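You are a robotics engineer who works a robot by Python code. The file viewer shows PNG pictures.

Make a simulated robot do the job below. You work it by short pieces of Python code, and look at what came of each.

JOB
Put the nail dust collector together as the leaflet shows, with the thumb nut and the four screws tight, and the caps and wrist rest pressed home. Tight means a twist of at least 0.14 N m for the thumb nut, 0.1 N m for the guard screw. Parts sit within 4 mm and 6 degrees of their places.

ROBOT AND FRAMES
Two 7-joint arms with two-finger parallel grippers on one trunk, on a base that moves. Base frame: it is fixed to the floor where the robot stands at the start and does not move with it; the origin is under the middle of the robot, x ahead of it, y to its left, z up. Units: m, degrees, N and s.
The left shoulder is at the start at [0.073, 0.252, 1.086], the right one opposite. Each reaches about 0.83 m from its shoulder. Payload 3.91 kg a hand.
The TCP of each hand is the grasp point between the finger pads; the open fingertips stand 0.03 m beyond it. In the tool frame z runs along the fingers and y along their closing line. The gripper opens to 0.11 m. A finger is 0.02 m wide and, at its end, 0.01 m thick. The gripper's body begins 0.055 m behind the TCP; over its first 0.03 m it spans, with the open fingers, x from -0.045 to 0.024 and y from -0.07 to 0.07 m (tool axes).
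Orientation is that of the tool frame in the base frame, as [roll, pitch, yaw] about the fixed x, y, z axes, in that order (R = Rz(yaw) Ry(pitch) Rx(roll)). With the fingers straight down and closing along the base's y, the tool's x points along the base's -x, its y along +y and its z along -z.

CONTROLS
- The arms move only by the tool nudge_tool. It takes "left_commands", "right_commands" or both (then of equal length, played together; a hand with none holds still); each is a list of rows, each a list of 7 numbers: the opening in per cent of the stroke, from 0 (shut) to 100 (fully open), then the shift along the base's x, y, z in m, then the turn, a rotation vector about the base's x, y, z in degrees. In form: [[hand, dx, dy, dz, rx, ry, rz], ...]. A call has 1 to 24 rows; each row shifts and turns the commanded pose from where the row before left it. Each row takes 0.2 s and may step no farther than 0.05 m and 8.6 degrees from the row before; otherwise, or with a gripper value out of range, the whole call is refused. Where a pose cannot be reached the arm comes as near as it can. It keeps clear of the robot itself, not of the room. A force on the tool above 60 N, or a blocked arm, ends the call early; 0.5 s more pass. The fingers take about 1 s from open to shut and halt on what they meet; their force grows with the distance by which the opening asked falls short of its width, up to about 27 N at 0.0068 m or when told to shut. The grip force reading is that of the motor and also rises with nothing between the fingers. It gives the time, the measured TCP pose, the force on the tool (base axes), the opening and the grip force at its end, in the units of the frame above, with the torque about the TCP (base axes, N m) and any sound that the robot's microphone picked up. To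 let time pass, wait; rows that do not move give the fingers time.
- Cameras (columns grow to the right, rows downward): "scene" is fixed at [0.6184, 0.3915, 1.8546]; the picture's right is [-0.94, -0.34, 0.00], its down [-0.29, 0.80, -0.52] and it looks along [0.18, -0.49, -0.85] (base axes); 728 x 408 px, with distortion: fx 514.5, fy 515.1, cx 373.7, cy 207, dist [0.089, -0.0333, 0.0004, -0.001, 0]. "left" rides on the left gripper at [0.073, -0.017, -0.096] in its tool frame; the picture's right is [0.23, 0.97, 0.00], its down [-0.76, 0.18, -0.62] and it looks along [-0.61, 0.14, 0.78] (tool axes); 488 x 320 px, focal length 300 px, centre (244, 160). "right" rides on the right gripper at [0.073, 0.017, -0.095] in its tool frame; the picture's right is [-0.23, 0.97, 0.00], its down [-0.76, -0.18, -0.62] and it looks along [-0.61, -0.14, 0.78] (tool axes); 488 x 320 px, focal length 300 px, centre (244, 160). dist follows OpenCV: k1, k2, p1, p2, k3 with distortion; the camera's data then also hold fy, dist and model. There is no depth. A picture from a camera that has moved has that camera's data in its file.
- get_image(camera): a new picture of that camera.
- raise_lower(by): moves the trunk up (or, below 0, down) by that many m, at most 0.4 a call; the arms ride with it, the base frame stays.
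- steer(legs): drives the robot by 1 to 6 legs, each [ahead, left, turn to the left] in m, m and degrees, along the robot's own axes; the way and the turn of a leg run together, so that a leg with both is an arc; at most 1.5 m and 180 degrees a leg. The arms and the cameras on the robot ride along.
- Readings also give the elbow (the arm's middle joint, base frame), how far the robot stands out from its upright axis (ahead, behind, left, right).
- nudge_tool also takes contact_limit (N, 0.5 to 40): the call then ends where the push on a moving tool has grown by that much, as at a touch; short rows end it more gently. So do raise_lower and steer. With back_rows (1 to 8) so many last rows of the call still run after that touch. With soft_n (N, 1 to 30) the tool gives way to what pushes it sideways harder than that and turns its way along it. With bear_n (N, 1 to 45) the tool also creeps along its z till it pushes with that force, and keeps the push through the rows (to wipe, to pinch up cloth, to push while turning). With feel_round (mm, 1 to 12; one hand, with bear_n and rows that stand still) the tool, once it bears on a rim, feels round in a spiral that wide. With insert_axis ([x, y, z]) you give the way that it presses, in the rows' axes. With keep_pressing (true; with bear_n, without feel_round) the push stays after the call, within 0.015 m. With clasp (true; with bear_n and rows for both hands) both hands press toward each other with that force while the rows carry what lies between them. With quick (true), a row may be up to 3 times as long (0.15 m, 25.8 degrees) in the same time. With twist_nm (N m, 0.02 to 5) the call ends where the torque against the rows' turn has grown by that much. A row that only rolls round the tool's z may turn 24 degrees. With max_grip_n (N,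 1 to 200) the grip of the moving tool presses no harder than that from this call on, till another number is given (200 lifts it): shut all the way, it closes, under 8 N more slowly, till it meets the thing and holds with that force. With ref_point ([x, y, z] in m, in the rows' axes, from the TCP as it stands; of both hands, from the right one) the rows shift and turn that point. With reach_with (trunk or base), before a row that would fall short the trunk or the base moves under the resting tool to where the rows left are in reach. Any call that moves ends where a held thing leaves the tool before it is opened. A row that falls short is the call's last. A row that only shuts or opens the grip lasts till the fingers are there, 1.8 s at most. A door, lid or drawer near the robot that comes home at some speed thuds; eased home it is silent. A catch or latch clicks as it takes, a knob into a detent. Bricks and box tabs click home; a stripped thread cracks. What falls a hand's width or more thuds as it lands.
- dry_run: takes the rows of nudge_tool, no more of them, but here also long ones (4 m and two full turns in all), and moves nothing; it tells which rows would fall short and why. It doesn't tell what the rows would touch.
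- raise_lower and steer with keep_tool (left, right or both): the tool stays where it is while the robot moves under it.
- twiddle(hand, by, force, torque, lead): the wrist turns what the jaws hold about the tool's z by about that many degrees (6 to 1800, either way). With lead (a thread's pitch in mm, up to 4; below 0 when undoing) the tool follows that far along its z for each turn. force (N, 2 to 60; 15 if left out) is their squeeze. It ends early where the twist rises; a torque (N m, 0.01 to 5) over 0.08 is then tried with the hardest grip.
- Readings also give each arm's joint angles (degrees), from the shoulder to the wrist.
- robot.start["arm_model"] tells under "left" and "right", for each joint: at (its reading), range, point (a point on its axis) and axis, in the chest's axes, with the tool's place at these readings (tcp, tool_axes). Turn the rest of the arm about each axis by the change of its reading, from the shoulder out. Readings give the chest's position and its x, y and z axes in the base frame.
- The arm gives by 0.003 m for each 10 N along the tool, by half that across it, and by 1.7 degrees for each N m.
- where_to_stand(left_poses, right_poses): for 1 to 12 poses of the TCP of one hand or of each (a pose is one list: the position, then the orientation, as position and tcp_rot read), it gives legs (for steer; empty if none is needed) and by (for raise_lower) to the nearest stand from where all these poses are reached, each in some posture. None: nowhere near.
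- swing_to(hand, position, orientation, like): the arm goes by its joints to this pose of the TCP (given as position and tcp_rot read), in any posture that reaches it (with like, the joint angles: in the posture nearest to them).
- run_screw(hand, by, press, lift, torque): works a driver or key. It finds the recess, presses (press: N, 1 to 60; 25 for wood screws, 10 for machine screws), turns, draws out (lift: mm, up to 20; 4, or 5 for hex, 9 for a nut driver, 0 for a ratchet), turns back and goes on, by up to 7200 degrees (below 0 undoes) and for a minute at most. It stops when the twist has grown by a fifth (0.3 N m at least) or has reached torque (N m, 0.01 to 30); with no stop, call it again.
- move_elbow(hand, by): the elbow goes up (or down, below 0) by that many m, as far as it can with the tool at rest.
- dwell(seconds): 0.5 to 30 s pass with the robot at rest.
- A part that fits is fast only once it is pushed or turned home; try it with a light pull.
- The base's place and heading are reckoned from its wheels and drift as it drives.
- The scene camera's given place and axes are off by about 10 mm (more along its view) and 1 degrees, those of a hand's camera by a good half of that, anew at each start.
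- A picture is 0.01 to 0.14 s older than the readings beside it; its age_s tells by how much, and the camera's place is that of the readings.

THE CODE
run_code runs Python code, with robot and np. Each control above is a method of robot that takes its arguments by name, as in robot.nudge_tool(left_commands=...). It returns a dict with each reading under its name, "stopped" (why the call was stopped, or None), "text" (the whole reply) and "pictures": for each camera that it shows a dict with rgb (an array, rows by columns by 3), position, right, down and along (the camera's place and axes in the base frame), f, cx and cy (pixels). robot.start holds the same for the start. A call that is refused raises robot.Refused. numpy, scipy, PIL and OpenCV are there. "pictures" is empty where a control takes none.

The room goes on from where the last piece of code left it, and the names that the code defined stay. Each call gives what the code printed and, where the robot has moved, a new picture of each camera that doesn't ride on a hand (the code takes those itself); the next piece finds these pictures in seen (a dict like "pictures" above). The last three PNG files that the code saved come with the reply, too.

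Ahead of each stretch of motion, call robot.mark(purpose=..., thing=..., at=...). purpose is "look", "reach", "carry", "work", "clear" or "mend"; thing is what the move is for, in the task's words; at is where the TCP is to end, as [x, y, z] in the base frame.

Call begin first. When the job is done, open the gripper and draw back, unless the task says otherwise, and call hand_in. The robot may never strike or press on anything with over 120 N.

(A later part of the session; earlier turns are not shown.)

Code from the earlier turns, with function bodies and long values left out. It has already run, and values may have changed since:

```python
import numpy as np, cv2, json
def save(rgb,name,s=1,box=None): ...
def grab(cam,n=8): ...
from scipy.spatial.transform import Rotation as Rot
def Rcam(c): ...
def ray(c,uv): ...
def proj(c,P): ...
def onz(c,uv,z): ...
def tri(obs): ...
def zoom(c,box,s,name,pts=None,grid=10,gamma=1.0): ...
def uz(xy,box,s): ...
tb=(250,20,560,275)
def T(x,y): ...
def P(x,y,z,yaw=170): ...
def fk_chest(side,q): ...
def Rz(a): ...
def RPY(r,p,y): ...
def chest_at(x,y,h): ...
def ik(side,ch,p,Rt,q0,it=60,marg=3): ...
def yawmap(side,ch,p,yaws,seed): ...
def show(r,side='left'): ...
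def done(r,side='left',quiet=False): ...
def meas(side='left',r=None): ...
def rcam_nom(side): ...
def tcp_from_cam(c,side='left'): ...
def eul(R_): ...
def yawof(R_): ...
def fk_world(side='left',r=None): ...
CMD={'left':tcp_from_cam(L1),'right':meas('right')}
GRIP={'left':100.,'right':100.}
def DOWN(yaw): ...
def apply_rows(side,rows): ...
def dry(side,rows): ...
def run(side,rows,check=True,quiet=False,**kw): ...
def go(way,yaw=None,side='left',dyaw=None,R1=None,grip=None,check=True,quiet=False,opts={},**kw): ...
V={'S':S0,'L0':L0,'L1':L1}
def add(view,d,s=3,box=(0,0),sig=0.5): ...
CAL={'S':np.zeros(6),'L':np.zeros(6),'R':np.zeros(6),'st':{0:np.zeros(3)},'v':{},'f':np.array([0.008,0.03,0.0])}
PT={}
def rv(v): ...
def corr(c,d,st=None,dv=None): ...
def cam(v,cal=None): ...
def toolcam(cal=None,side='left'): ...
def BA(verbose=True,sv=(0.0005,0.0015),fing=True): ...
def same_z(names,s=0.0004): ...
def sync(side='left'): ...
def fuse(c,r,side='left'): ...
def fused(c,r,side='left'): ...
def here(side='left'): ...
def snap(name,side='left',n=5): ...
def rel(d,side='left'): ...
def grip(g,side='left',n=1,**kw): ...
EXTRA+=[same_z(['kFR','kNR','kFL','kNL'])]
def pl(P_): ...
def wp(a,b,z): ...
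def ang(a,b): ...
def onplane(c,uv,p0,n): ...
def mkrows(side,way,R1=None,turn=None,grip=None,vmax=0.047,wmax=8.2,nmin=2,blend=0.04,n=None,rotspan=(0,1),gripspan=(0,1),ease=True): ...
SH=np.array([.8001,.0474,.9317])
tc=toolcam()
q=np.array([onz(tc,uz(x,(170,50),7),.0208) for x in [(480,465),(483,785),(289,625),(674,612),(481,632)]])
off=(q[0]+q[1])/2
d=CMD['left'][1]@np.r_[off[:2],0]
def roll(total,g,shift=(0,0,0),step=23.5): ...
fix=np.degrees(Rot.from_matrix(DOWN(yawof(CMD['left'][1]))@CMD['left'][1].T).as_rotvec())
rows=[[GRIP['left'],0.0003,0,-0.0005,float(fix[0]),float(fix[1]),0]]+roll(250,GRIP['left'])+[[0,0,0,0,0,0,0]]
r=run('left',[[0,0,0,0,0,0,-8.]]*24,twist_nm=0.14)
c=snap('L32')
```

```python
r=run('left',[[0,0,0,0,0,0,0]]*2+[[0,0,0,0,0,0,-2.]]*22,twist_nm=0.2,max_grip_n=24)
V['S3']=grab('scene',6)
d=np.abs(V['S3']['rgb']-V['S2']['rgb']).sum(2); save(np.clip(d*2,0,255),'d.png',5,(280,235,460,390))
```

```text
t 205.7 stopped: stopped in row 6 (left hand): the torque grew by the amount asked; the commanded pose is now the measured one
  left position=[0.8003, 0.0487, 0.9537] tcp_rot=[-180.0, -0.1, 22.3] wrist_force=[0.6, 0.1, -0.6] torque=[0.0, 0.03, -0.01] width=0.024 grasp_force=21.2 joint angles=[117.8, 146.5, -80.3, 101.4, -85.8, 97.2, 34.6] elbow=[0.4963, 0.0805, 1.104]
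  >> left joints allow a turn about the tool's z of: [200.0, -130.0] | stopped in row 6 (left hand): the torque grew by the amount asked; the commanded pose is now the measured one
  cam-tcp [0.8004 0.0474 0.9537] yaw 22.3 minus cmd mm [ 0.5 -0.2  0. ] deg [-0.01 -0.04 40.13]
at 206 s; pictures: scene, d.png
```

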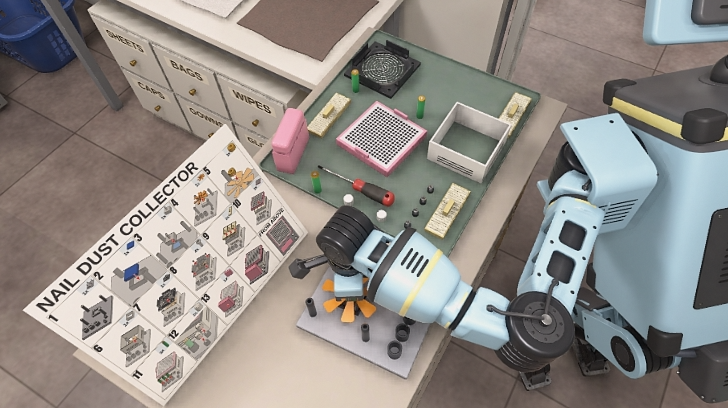

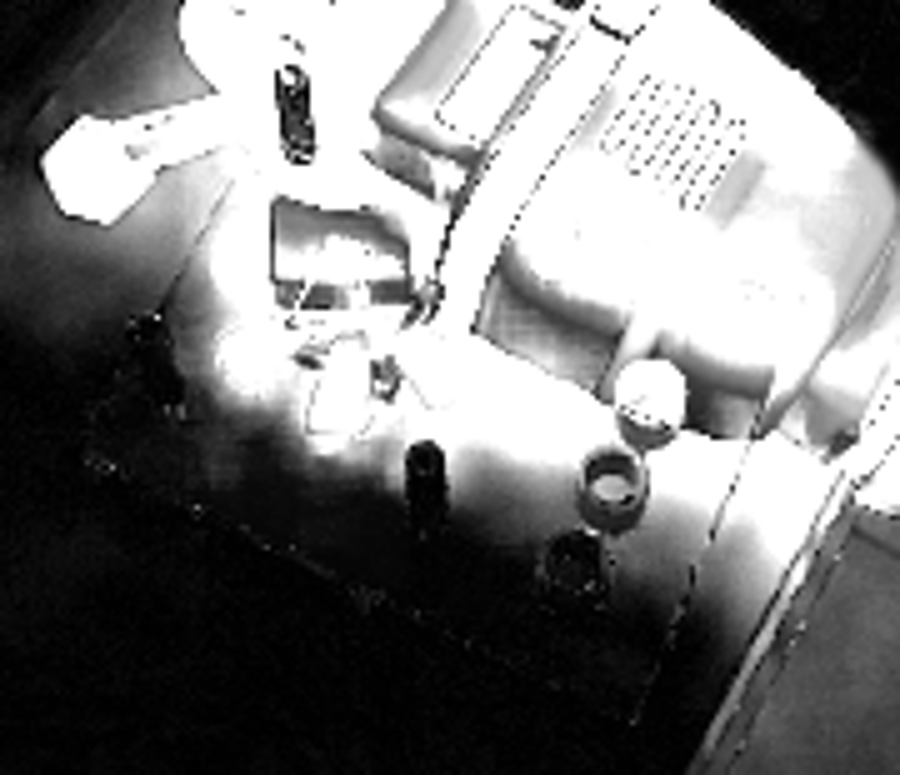

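```python
print(PT['hFR'],PT['hFL'],ang('hFR','hFL'))
cs=cam('S'); print(onz(cs,T(1176,732),.930),onz(cs,T(1308,522),.930))
robot.mark(purpose='clear',thing='thumb nut',at=[0.80,0.047,1.0])
r=grip(34,max_grip_n=200)
hm=(PT['hFR']+PT['hFL'])/2; hy=ang('hFR','hFL')[0]-90; hg=hm-0.0016*Rz(hy)[:,0]; print(hg,hy)
robot.mark(purpose='reach',thing='housing',at=[float(hg[0]),float(hg[1]),0.94])
r=go([[.80,.047,1.005],[.83,-.22,1.005],[hg[0],hg[1],1.005],[hg[0],hg[1],.975]],yaw=270+hy,grip=22,rotspan=(.08,.92),gripspan=(.3,.9))
c=snap('L33'); zoom(c,(0,0,488,320),3,'l.png',grid=20,pts=proj(c,[PT[k] for k in ['hFR','hFL','grNR','grNL','s1','s2','s3','cap2']]))
V['S4']=grab('scene',8); zoom(V['S4'],(280,235,460,390),7,'s.png')
```

```text
[ 0.7396 -0.4841  0.9292] [ 0.7641 -0.3477  0.9299] (79.81, 0.1386)
[ 0.63   -0.3209  0.93  ] [ 0.6024 -0.4575  0.93  ]
t 206.3 stopped: None
  left position=[0.8003, 0.0487, 0.9537] tcp_rot=[-180.0, -0.1, 22.3] wrist_force=[0.1, -0.2, -0.8] torque=[-0.01, 0.01, 0.0] width=0.037 grasp_force=0.1 joint angles=[117.8, 146.5, -80.3, 101.4, -85.8, 97.2, 34.6] elbow=[0.4963, 0.0805, 1.104]
  >> left joints allow a turn about the tool's z of: [200.0, -130.0]
  cam-tcp [0.8003 0.0474 0.9537] yaw 22.3 minus cmd mm [-0.  0. -0.] deg [ 0.   -0.    0.01]
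[ 0.7503 -0.4156  0.9295] -10.189999999999998
t 210.9 stopped: None
  left position=[0.7498, -0.4165, 0.9766] tcp_rot=[180.0, 0.0, -99.9] wrist_force=[0.2, -0.4, 0.4] torque=[0.02, -0.04, 0.04] width=0.0241 grasp_force=0.1 joint angles=[97.4, 83.8, -49.0, 126.6, -81.2, 105.6, 0.2] elbow=[0.7718, -0.1202, 1.0797]
  >> left joints allow a turn about the tool's z of: [170.0, -170.0]
  cam-tcp [ 0.7497 -0.4166  0.9756] yaw 260.1 minus cmd mm [-0.6 -1.   0.6] deg [-0.02 -0.    0.29]
at 211 s; pictures: scene, l.png, s.png
```

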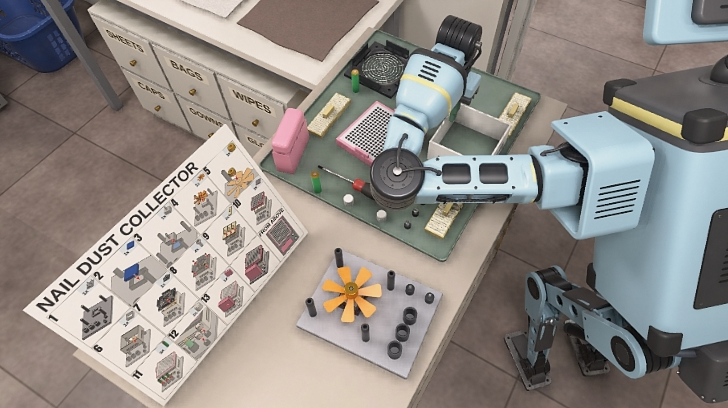

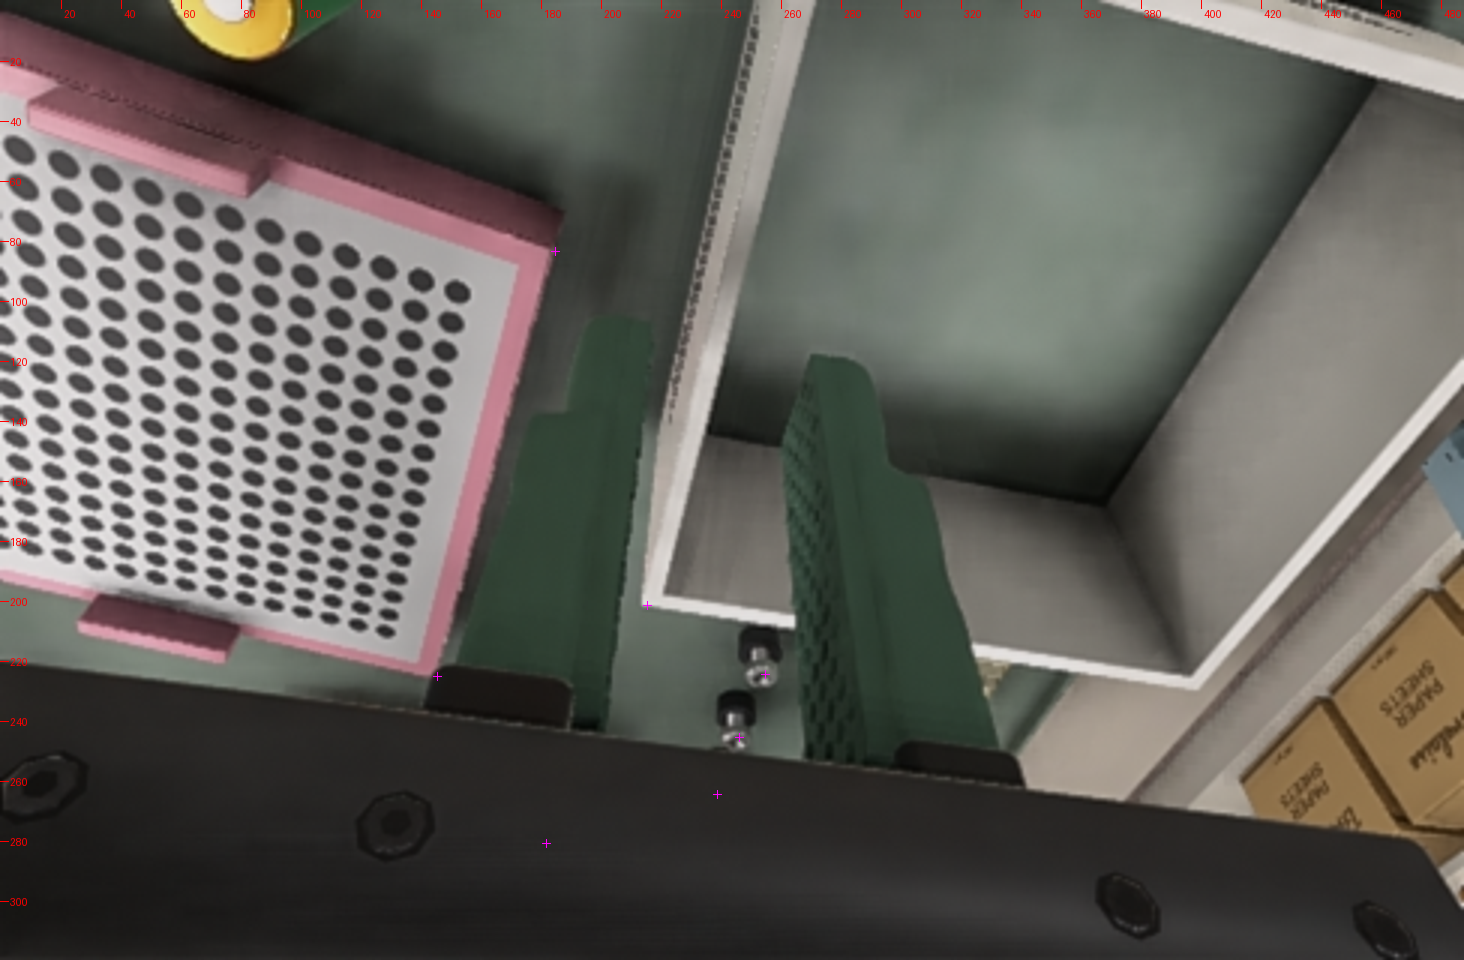

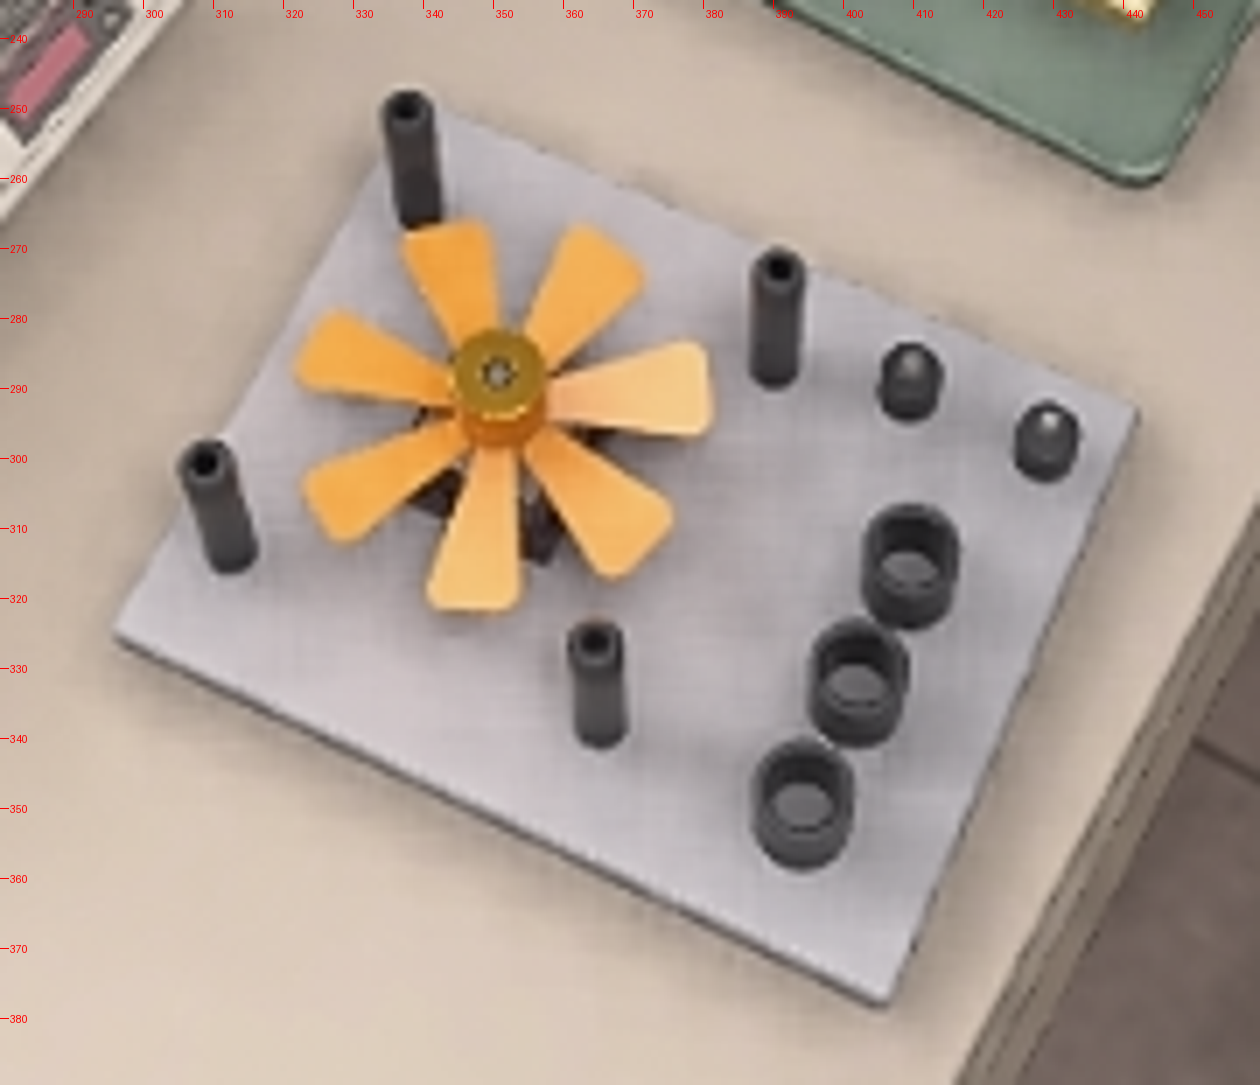

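```python
add('L33',{'hFL':(642,604),'hNL':(1198,689),'grNR':(553,248),'grNL':(434,676),'s1':(761,674),'s2':(737,738)})
add('S',{'hNL':(1176,732),'hNR':(1308,522)},5,tb,0.6)
EXTRA+=[same_z(['hFL','hFR','hNL'])]
sp=BA()
for k in ['hFR','hFL','hNL','grNR','grNL','grFL','s1','s2','s3','s4']: print(k,PT[k])
print(ang('hFR','hFL'),ang('hNL','hFL'),CAL['v']['L33'])
c=cam('L33')
for nm,xy in {'inner FL':(665,596),'inner NL':(1185,676),'wall in top':(817,0),'wall out top':(785,0),'right wall in':(1100,0),'right wall in2':(1464,100),'near wall in':(1464,362),'near wall out':(1464,388)}.items():
    p_=onz(c,uz(xy,(0,0),3),.9297); print(nm,Rz(hy).T@(p_-hg))
print('floor',onplane(c,uz((1107,505),(0,0),3),PT['hNL']-.004*Rz(hy)[:,1],Rz(hy)[:,1]))
for k in ['hFR','hFL','hNL']: print(k,Rz(hy).T@(PT[k]-hg))
```

```text
cost 71.3 n 288
S [-3.4  0.8  6.3] [ 0.19 -0.39 -0.14] +- [3.9 3.3 2.6] [0.16 0.2  0.13]
L [ 3.2 -5.8 -1.8] [-0.23 -0.34  0.7 ] +- [0.2 0.7 0.9] [0.08 0.07 0.06]
f [0.0093 0.0298 0.0011] st {0: array([0.0009, 0.0011, 0.0046])}
fing [-0.7 -0.  -0.3 -1.3  0.1 -0.6  0.6  0.1 -0.7 -0.3  0.6 -0.2  1.   0.   4.8  1.2 -3.1 -0.8 -2.9 -0.3  1.  -0.2  0.1  1.1 -0.2  0.7]
hFR [ 0.7396 -0.4844  0.9294]
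hFL [ 0.7646 -0.3477  0.9296]
hNL [ 0.6282 -0.3226  0.9295]
grNR [ 0.7862 -0.412   0.8854]
grNL [ 0.8363 -0.2639  0.8844]
grFL [ 0.983  -0.3141  0.8858]
s1 [ 0.7309 -0.2622  0.8789]
s2 [ 0.7377 -0.227   0.8789]
s3 [ 0.7443 -0.1913  0.8788]
s4 [ 0.7508 -0.1564  0.8798]
(79.63, 0.1389) (-10.44, 0.1387) [-0.0004  0.0003 -0.0001  0.0001  0.0004  0.0009]
inner FL [-0.0023  0.0656  0.0002]
inner NL [-0.1307  0.0659  0.0002]
wall in top [-0.0026 -0.0567  0.0002]
wall out top [ 0.0018 -0.0558  0.0002]
right wall in [-0.0413 -0.0654  0.0002]
right wall in2 [-0.101  -0.0649  0.0002]
near wall in [-0.1337 -0.0255  0.0002]
near wall out [-0.1377 -0.0207  0.0002]
floor [ 0.6307 -0.3271  0.8646]
hFR [ 0.0017 -0.0696 -0.0001]
hFL [0.0021 0.0694 0.0001]
hNL [-0.1366  0.07    0.    ]
at 211 s; pictures: none, as the robot has not moved
```

```python
c=cam('L26'); print([np.linalg.norm(onz(c,uz(x,(0,0),3),.9393)-PT['pFL']) for x in [(1265,208),(1179,232),(1232,171),(1205,263)]])
c=cam('L15'); print([np.linalg.norm(onz(c,uz(x,(0,0),3),.9393)-PT['pFR']) for x in [(1396,165),(1272,208),(1352,132),(1303,244)]])
hy=-10.4; hg=(PT['hFR']+PT['hFL'])/2-0.002*Rz(hy)[:,0]; print(hg)
r=go([hg[0]+.0003,hg[1]+.0005,.940],yaw=259.5,vmax=.015,grip=16)
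r=grip(0)
c=snap('L34'); zoom(c,(0,0,488,320),3,'l.png',grid=20,pts=proj(c,[PT[k] for k in ['hFR','hFL','hNL']]))
```

```text
[np.float64(0.0061959264995995415), np.float64(0.006413040574791678), np.float64(0.0074593323601309935), np.float64(0.007317808332014942)]
[np.float64(0.005977094776251473), np.float64(0.006383908883672288), np.float64(0.005905975601977653), np.float64(0.006526370224601146)]
[ 0.7501 -0.4157  0.9295]
t 212.5 stopped: None
  left position=[0.749, -0.4142, 0.9403] tcp_rot=[179.9, -0.1, -100.3] wrist_force=[0.2, -1.2, 0.2] torque=[-0.01, 0.04, 0.01] width=0.0176 grasp_force=0.0 joint angles=[92.7, 85.9, -51.6, 128.1, -85.0, 99.3, -1.4] elbow=[0.7651, -0.1086, 1.0773]
  >> left joints allow a turn about the tool's z of: [170.0, -170.0]
  cam-tcp [ 0.749  -0.4147  0.9396] yaw 259.7 minus cmd mm [-1.4  0.5 -0.4] deg [-0.05  0.15  0.17]
t 213.1 stopped: None
  left position=[0.749, -0.4142, 0.9403] tcp_rot=[179.9, 0.1, -100.4] wrist_force=[0.3, 0.6, -0.1] torque=[-0.01, -0.03, -0.02] width=0.0034 grasp_force=27.1 joint angles=[92.7, 85.8, -51.6, 128.1, -85.0, 99.3, -1.4] elbow=[0.7656, -0.1121, 1.0782]
  >> left joints allow a turn about the tool's z of: [170.0, -170.0]
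  cam-tcp [ 0.7489 -0.4148  0.9395] yaw 259.6 minus cmd mm [-1.5  0.4 -0.5] deg [0.04 0.13 0.1 ]
at 213 s; pictures: scene, l.png
```

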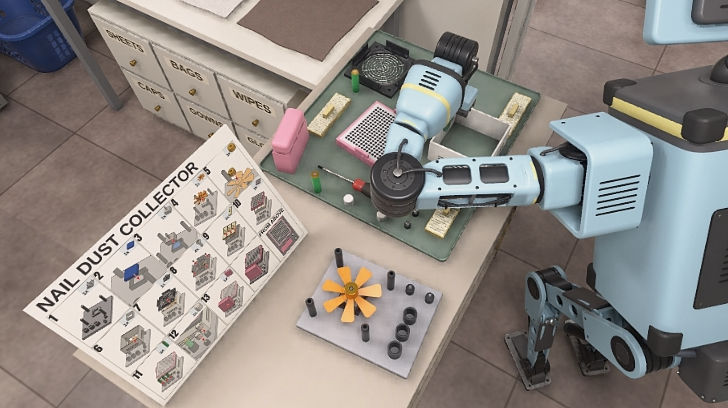

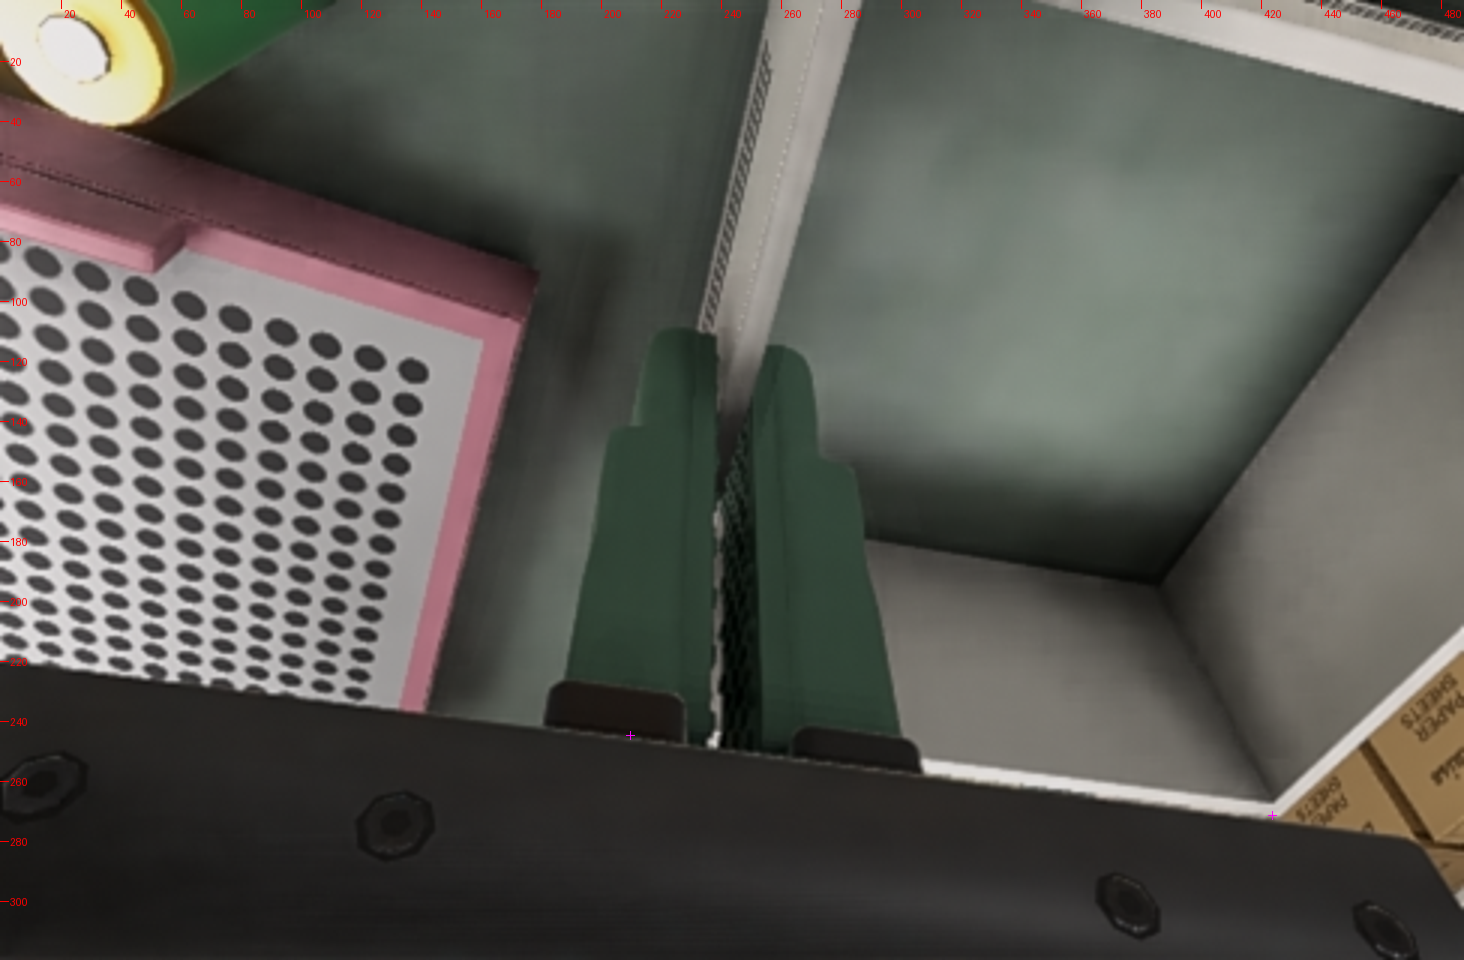

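```python
PC=np.mean([PT[k] for k in ['pFR','pNR','pFL','pNL']],0)[:2]; print(PC,np.mean([PT[k] for k in ['kFR','kNR','kFL','kNL']],0),ang('pNR','pFR'),ang('pNL','pFL'),ang('pNR','pNL'),ang('pFR','pFL'))
PY=-5.0; ux=Rz(PY)[:,0]; uy=Rz(PY)[:,1]
robot.mark(purpose='carry',thing='housing',at=[0.867,0.042,0.95])
t=wp(.0675,.0007,1.027)
p0=CMD['left'][0]
r=go([[p0[0],p0[1],1.015],[.84,-.25,1.02],[.86,-.12,1.03],t+[0,0,.003],t],yaw=265,rotspan=(.15,.9),vmax=.04,blend=.03)
c=snap('L35'); zoom(c,(0,0,488,320),3,'l.png',grid=20,pts=proj(c,[PT[k] for k in PT if k[0] in 'c' or k[:2] in('so','pN','pF','pi')]))
V['S5']=grab('scene',8); zoom(V['S5'],(280,215,460,390),7,'s.png')
```

```text
[0.8    0.0474] [0.7996 0.0474 0.8879] (-5.15, 0.1145) (-4.6, 0.1143) (84.82, 0.1148) (84.94, 0.1158)
t 217.0 stopped: None
  left position=[0.8654, 0.0426, 1.0271] tcp_rot=[179.9, 0.0, -94.7] wrist_force=[0.2, -0.6, -1.0] torque=[-0.01, -0.08, 0.0] width=0.0034 grasp_force=27.2 joint angles=[102.0, 135.9, -69.2, 84.3, -77.2, 98.6, -86.0] elbow=[0.5619, 0.0611, 1.1661]
  >> left joints allow a turn about the tool's z of: [80.0, -340.0]
  cam-tcp [0.8661 0.0427 1.0271] yaw 265.3 minus cmd mm [-1.2  0.5  0.1] deg [0.04 0.08 0.34]
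at 217 s; pictures: scene, l.png, s.png
```

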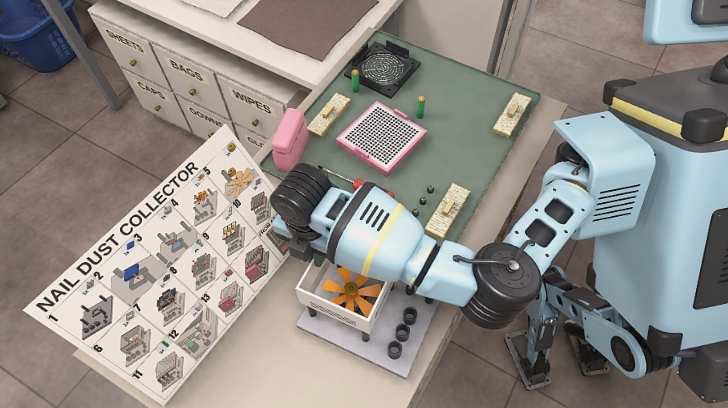

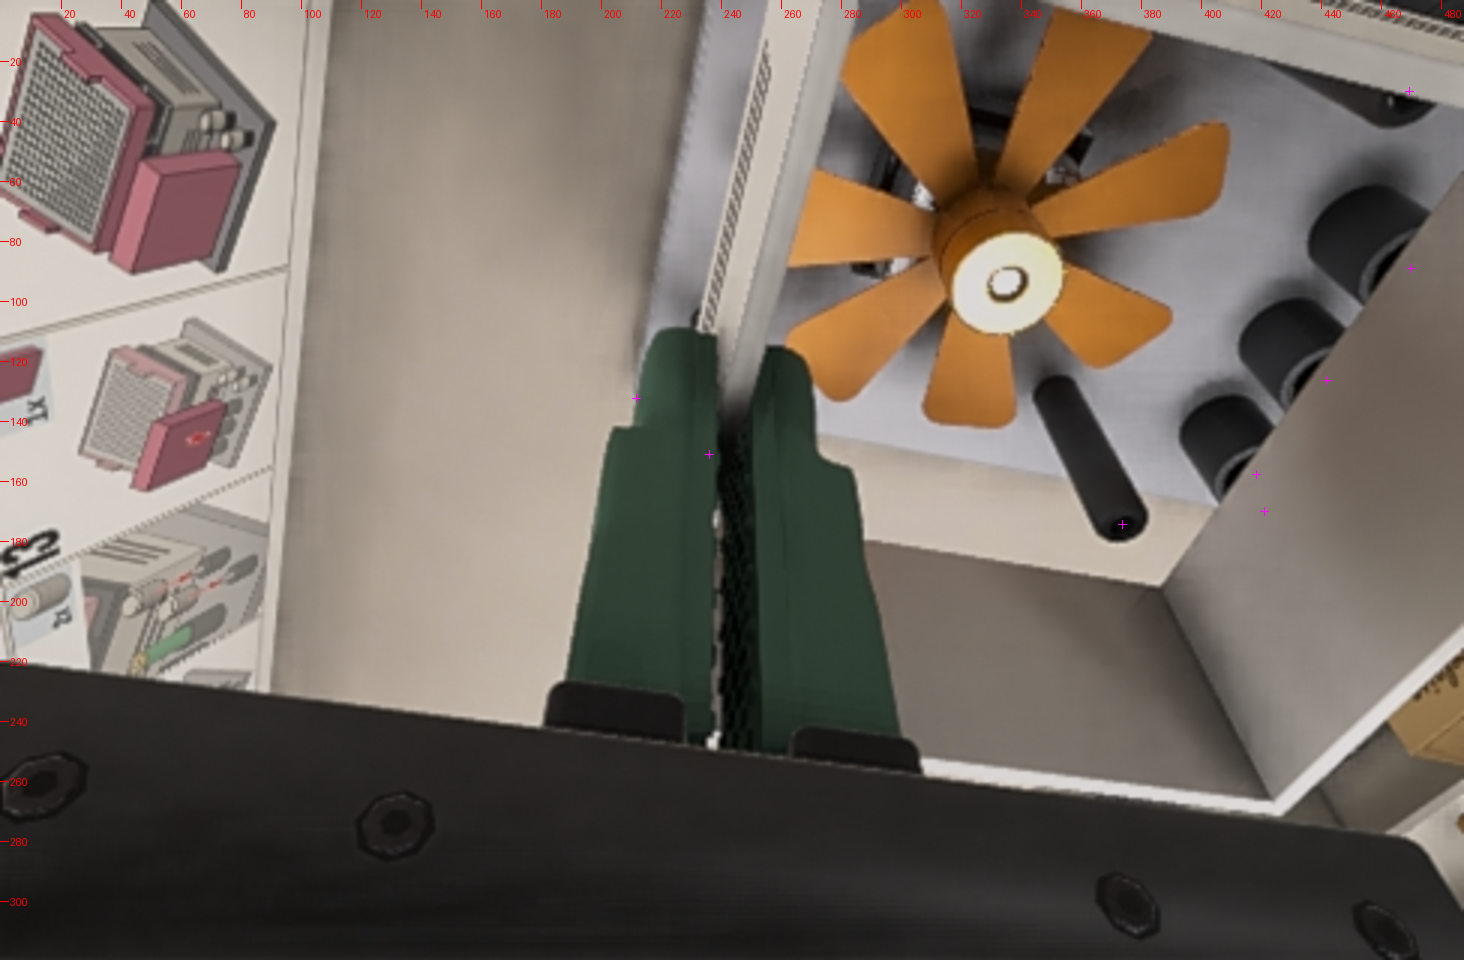

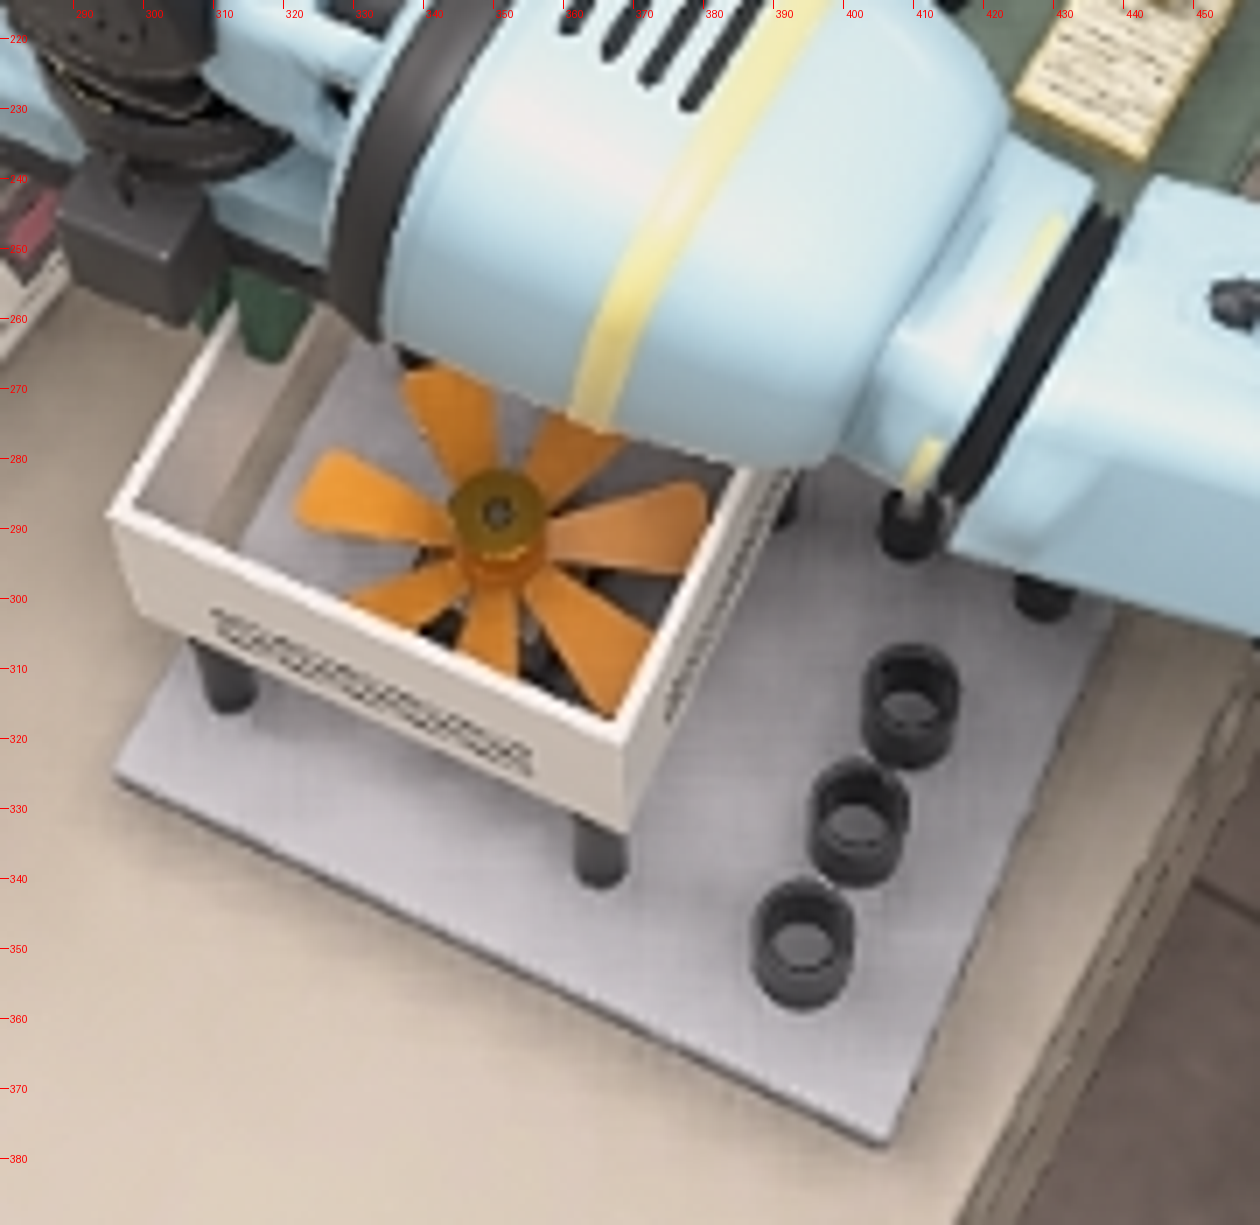

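```python
add('L35',{'pNL':(1122,524)})
c=cam(V['L35']); z0=V['L35']['tcp'][0][2]; zb=z0-.0752; ztop=z0-.010
for nm,xy,z in [('NL in bottom',(1163,587),zb),('left wall bottom',(866,541),zb),('near wall bottom',(1464,170),zb),('NL in top',(1275,800),ztop),('right in top',(1046,0),ztop),('right in top',(1464,107),ztop),('far in top',(856,0),ztop),('far in top',(768,340),ztop),('near in top',(1464,624),ztop),('nut',(1007,283),.9325),('pNL',(1121,522),.9393)]:
    print(nm,pl(onz(c,uz(xy,(0,0),3),z)))
cs=cam('S')
for nm,xy,z in [('FL top',(107,514),ztop),('NL top',(621,745),ztop),('FL bot',(139,612),zb),('NL bot',(627,835),zb)]: print(nm,pl(onz(cs,uz(xy,(280,215),7),z)))
print(pl(V['L35']['tcp'][0]),pl(CMD['left'][0]),pl(SH))
```

```text
NL in bottom [-0.069   0.0661  0.9519]
left wall bottom [0.0143 0.0672 0.9519]
near wall bottom [-0.0674 -0.0488  0.9519]
NL in top [-0.0664  0.0637  1.0171]
right in top [ 0.0458 -0.0658  1.0171]
right in top [-0.0047 -0.0661  1.0171]
far in top [ 0.0652 -0.0615  1.0171]
far in top [ 0.0644 -0.0203  1.0171]
near in top [-0.0663  0.0079  1.0171]
nut [-0.0004 -0.      0.9325]
pNL [-0.0563  0.0565  0.9393]
FL top [0.0682 0.0708 1.0171]
NL top [-0.0718  0.07    1.0171]
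FL bot [0.0685 0.0709 0.9519]
NL bot [-0.0726  0.0702  0.9519]
[0.0662 0.0011 1.0271] [0.0675 0.0007 1.027 ] [0.0001 0.     0.9317]
at 217 s; pictures: none, as the robot has not moved
```

```python
d=.0013*ux-.0006*uy
rows=[[0,d[0],d[1],-.002,0,0,-.35]]+[[0,0,0,-.003,0,0,0]]*6+[[0,0,0,-.005,0,0,0]]*11+[[0,0,0,-.003,0,0,0]]*2
rows=[[float(x) for x in w] for w in rows]
r=run('left',rows,contact_limit=3)
c=snap('L36'); zoom(c,(0,0,488,320),3,'l.png',grid=20,pts=proj(c,[PT[k] for k in PT if k[0] in 'c' or k[:2] in('so','pN','pF','pi')]))
V['S5']=grab('scene',8); zoom(V['S5'],(280,215,460,390),7,'s.png')
```

```text
t 221.7 stopped: stopped in row 20 (left hand): the force on the tool changed by as much as was asked; the commanded pose now lies on the row's line, as far along as the tool got
  left position=[0.8678, 0.0423, 0.9505] tcp_rot=[180.0, 0.0, -95.0] wrist_force=[0.7, -0.8, -0.4] torque=[0.07, -0.05, -0.01] width=0.0031 grasp_force=26.5 joint angles=[107.3, 135.9, -81.5, 88.3, -80.3, 89.3, -85.1] elbow=[0.5614, 0.0629, 1.1412]
  >> left joints allow a turn about the tool's z of: [80.0, -340.0] | stopped in row 20 (left hand): the force on the tool changed by as much as was asked; the commanded pose now lies on the row's line, as far along as the tool got
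  cam-tcp [0.8679 0.0418 0.9497] yaw 264.9 minus cmd mm [-0.7  0.3  3.7] deg [0.04 0.   0.29]
at 222 s; pictures: scene, l.png, s.png
```

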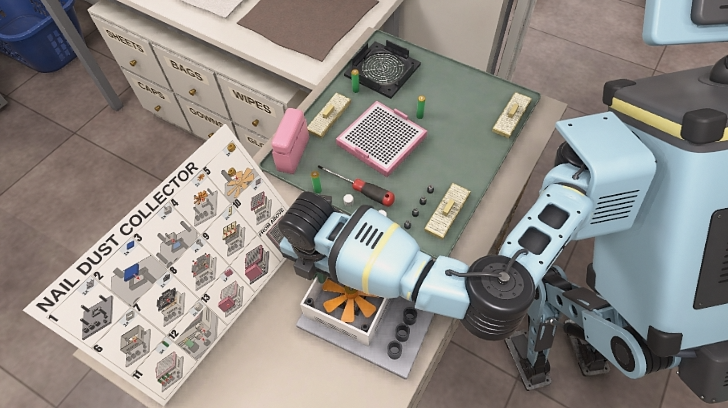

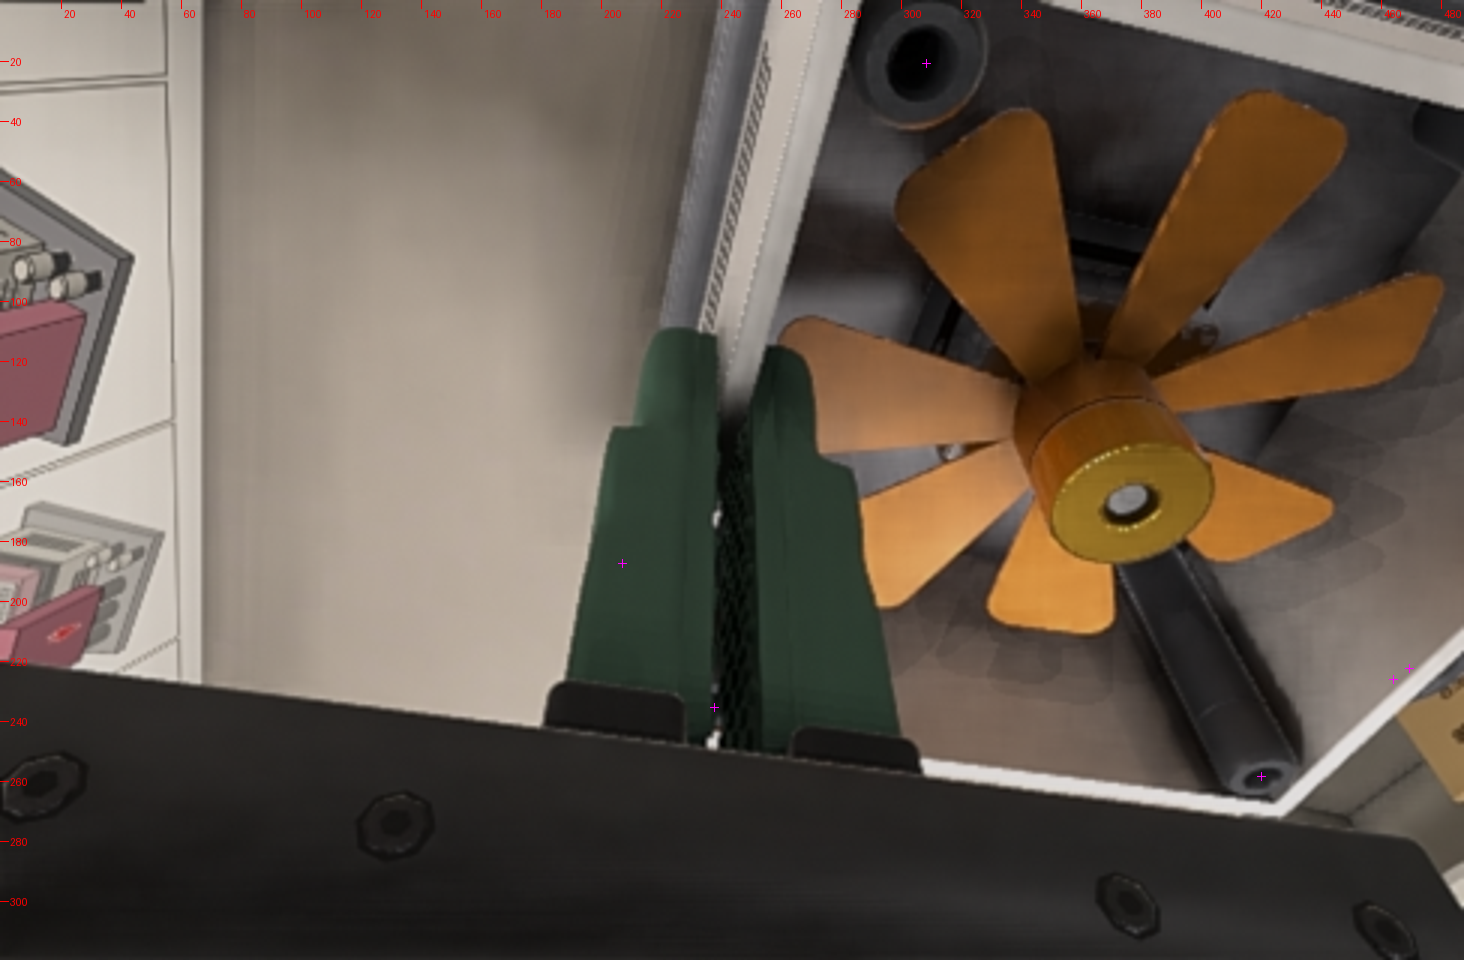

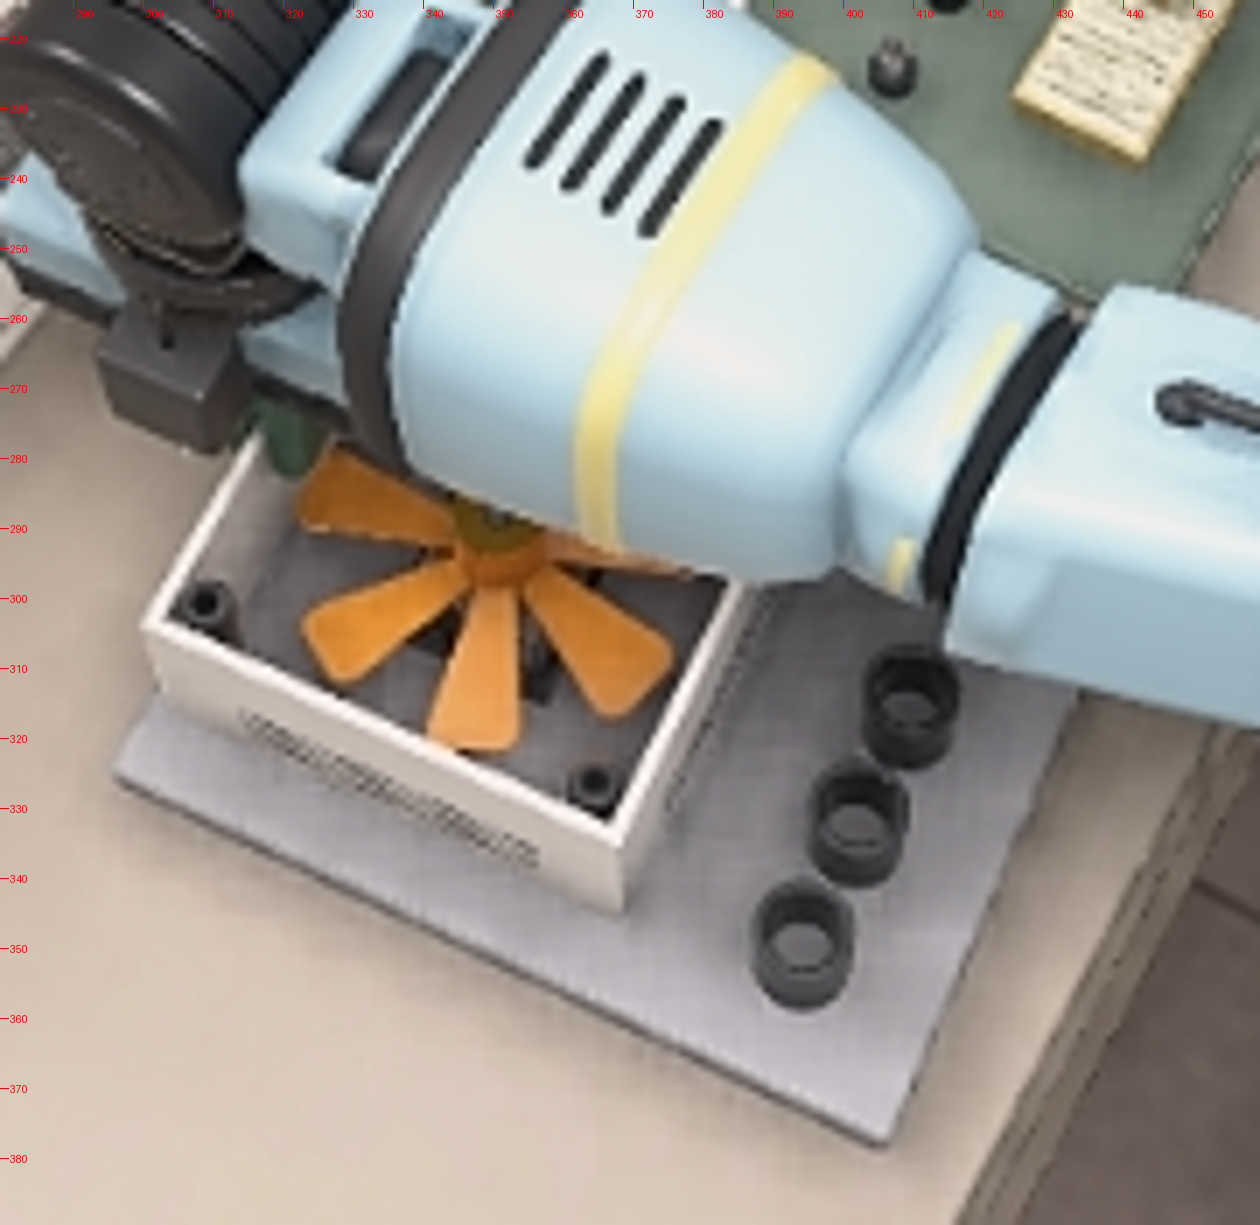

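```python
zoom(V['L24'],(230,80,488,290),6,'a.png',gamma=.5); zoom(V['L7'],(0,0,190,130),8,'b.png',gamma=.5); zoom(V['L4'],(150,130,410,270),6,'c.png',gamma=.5)
```

```text
at 222 s; pictures: a.png, b.png, c.png
```

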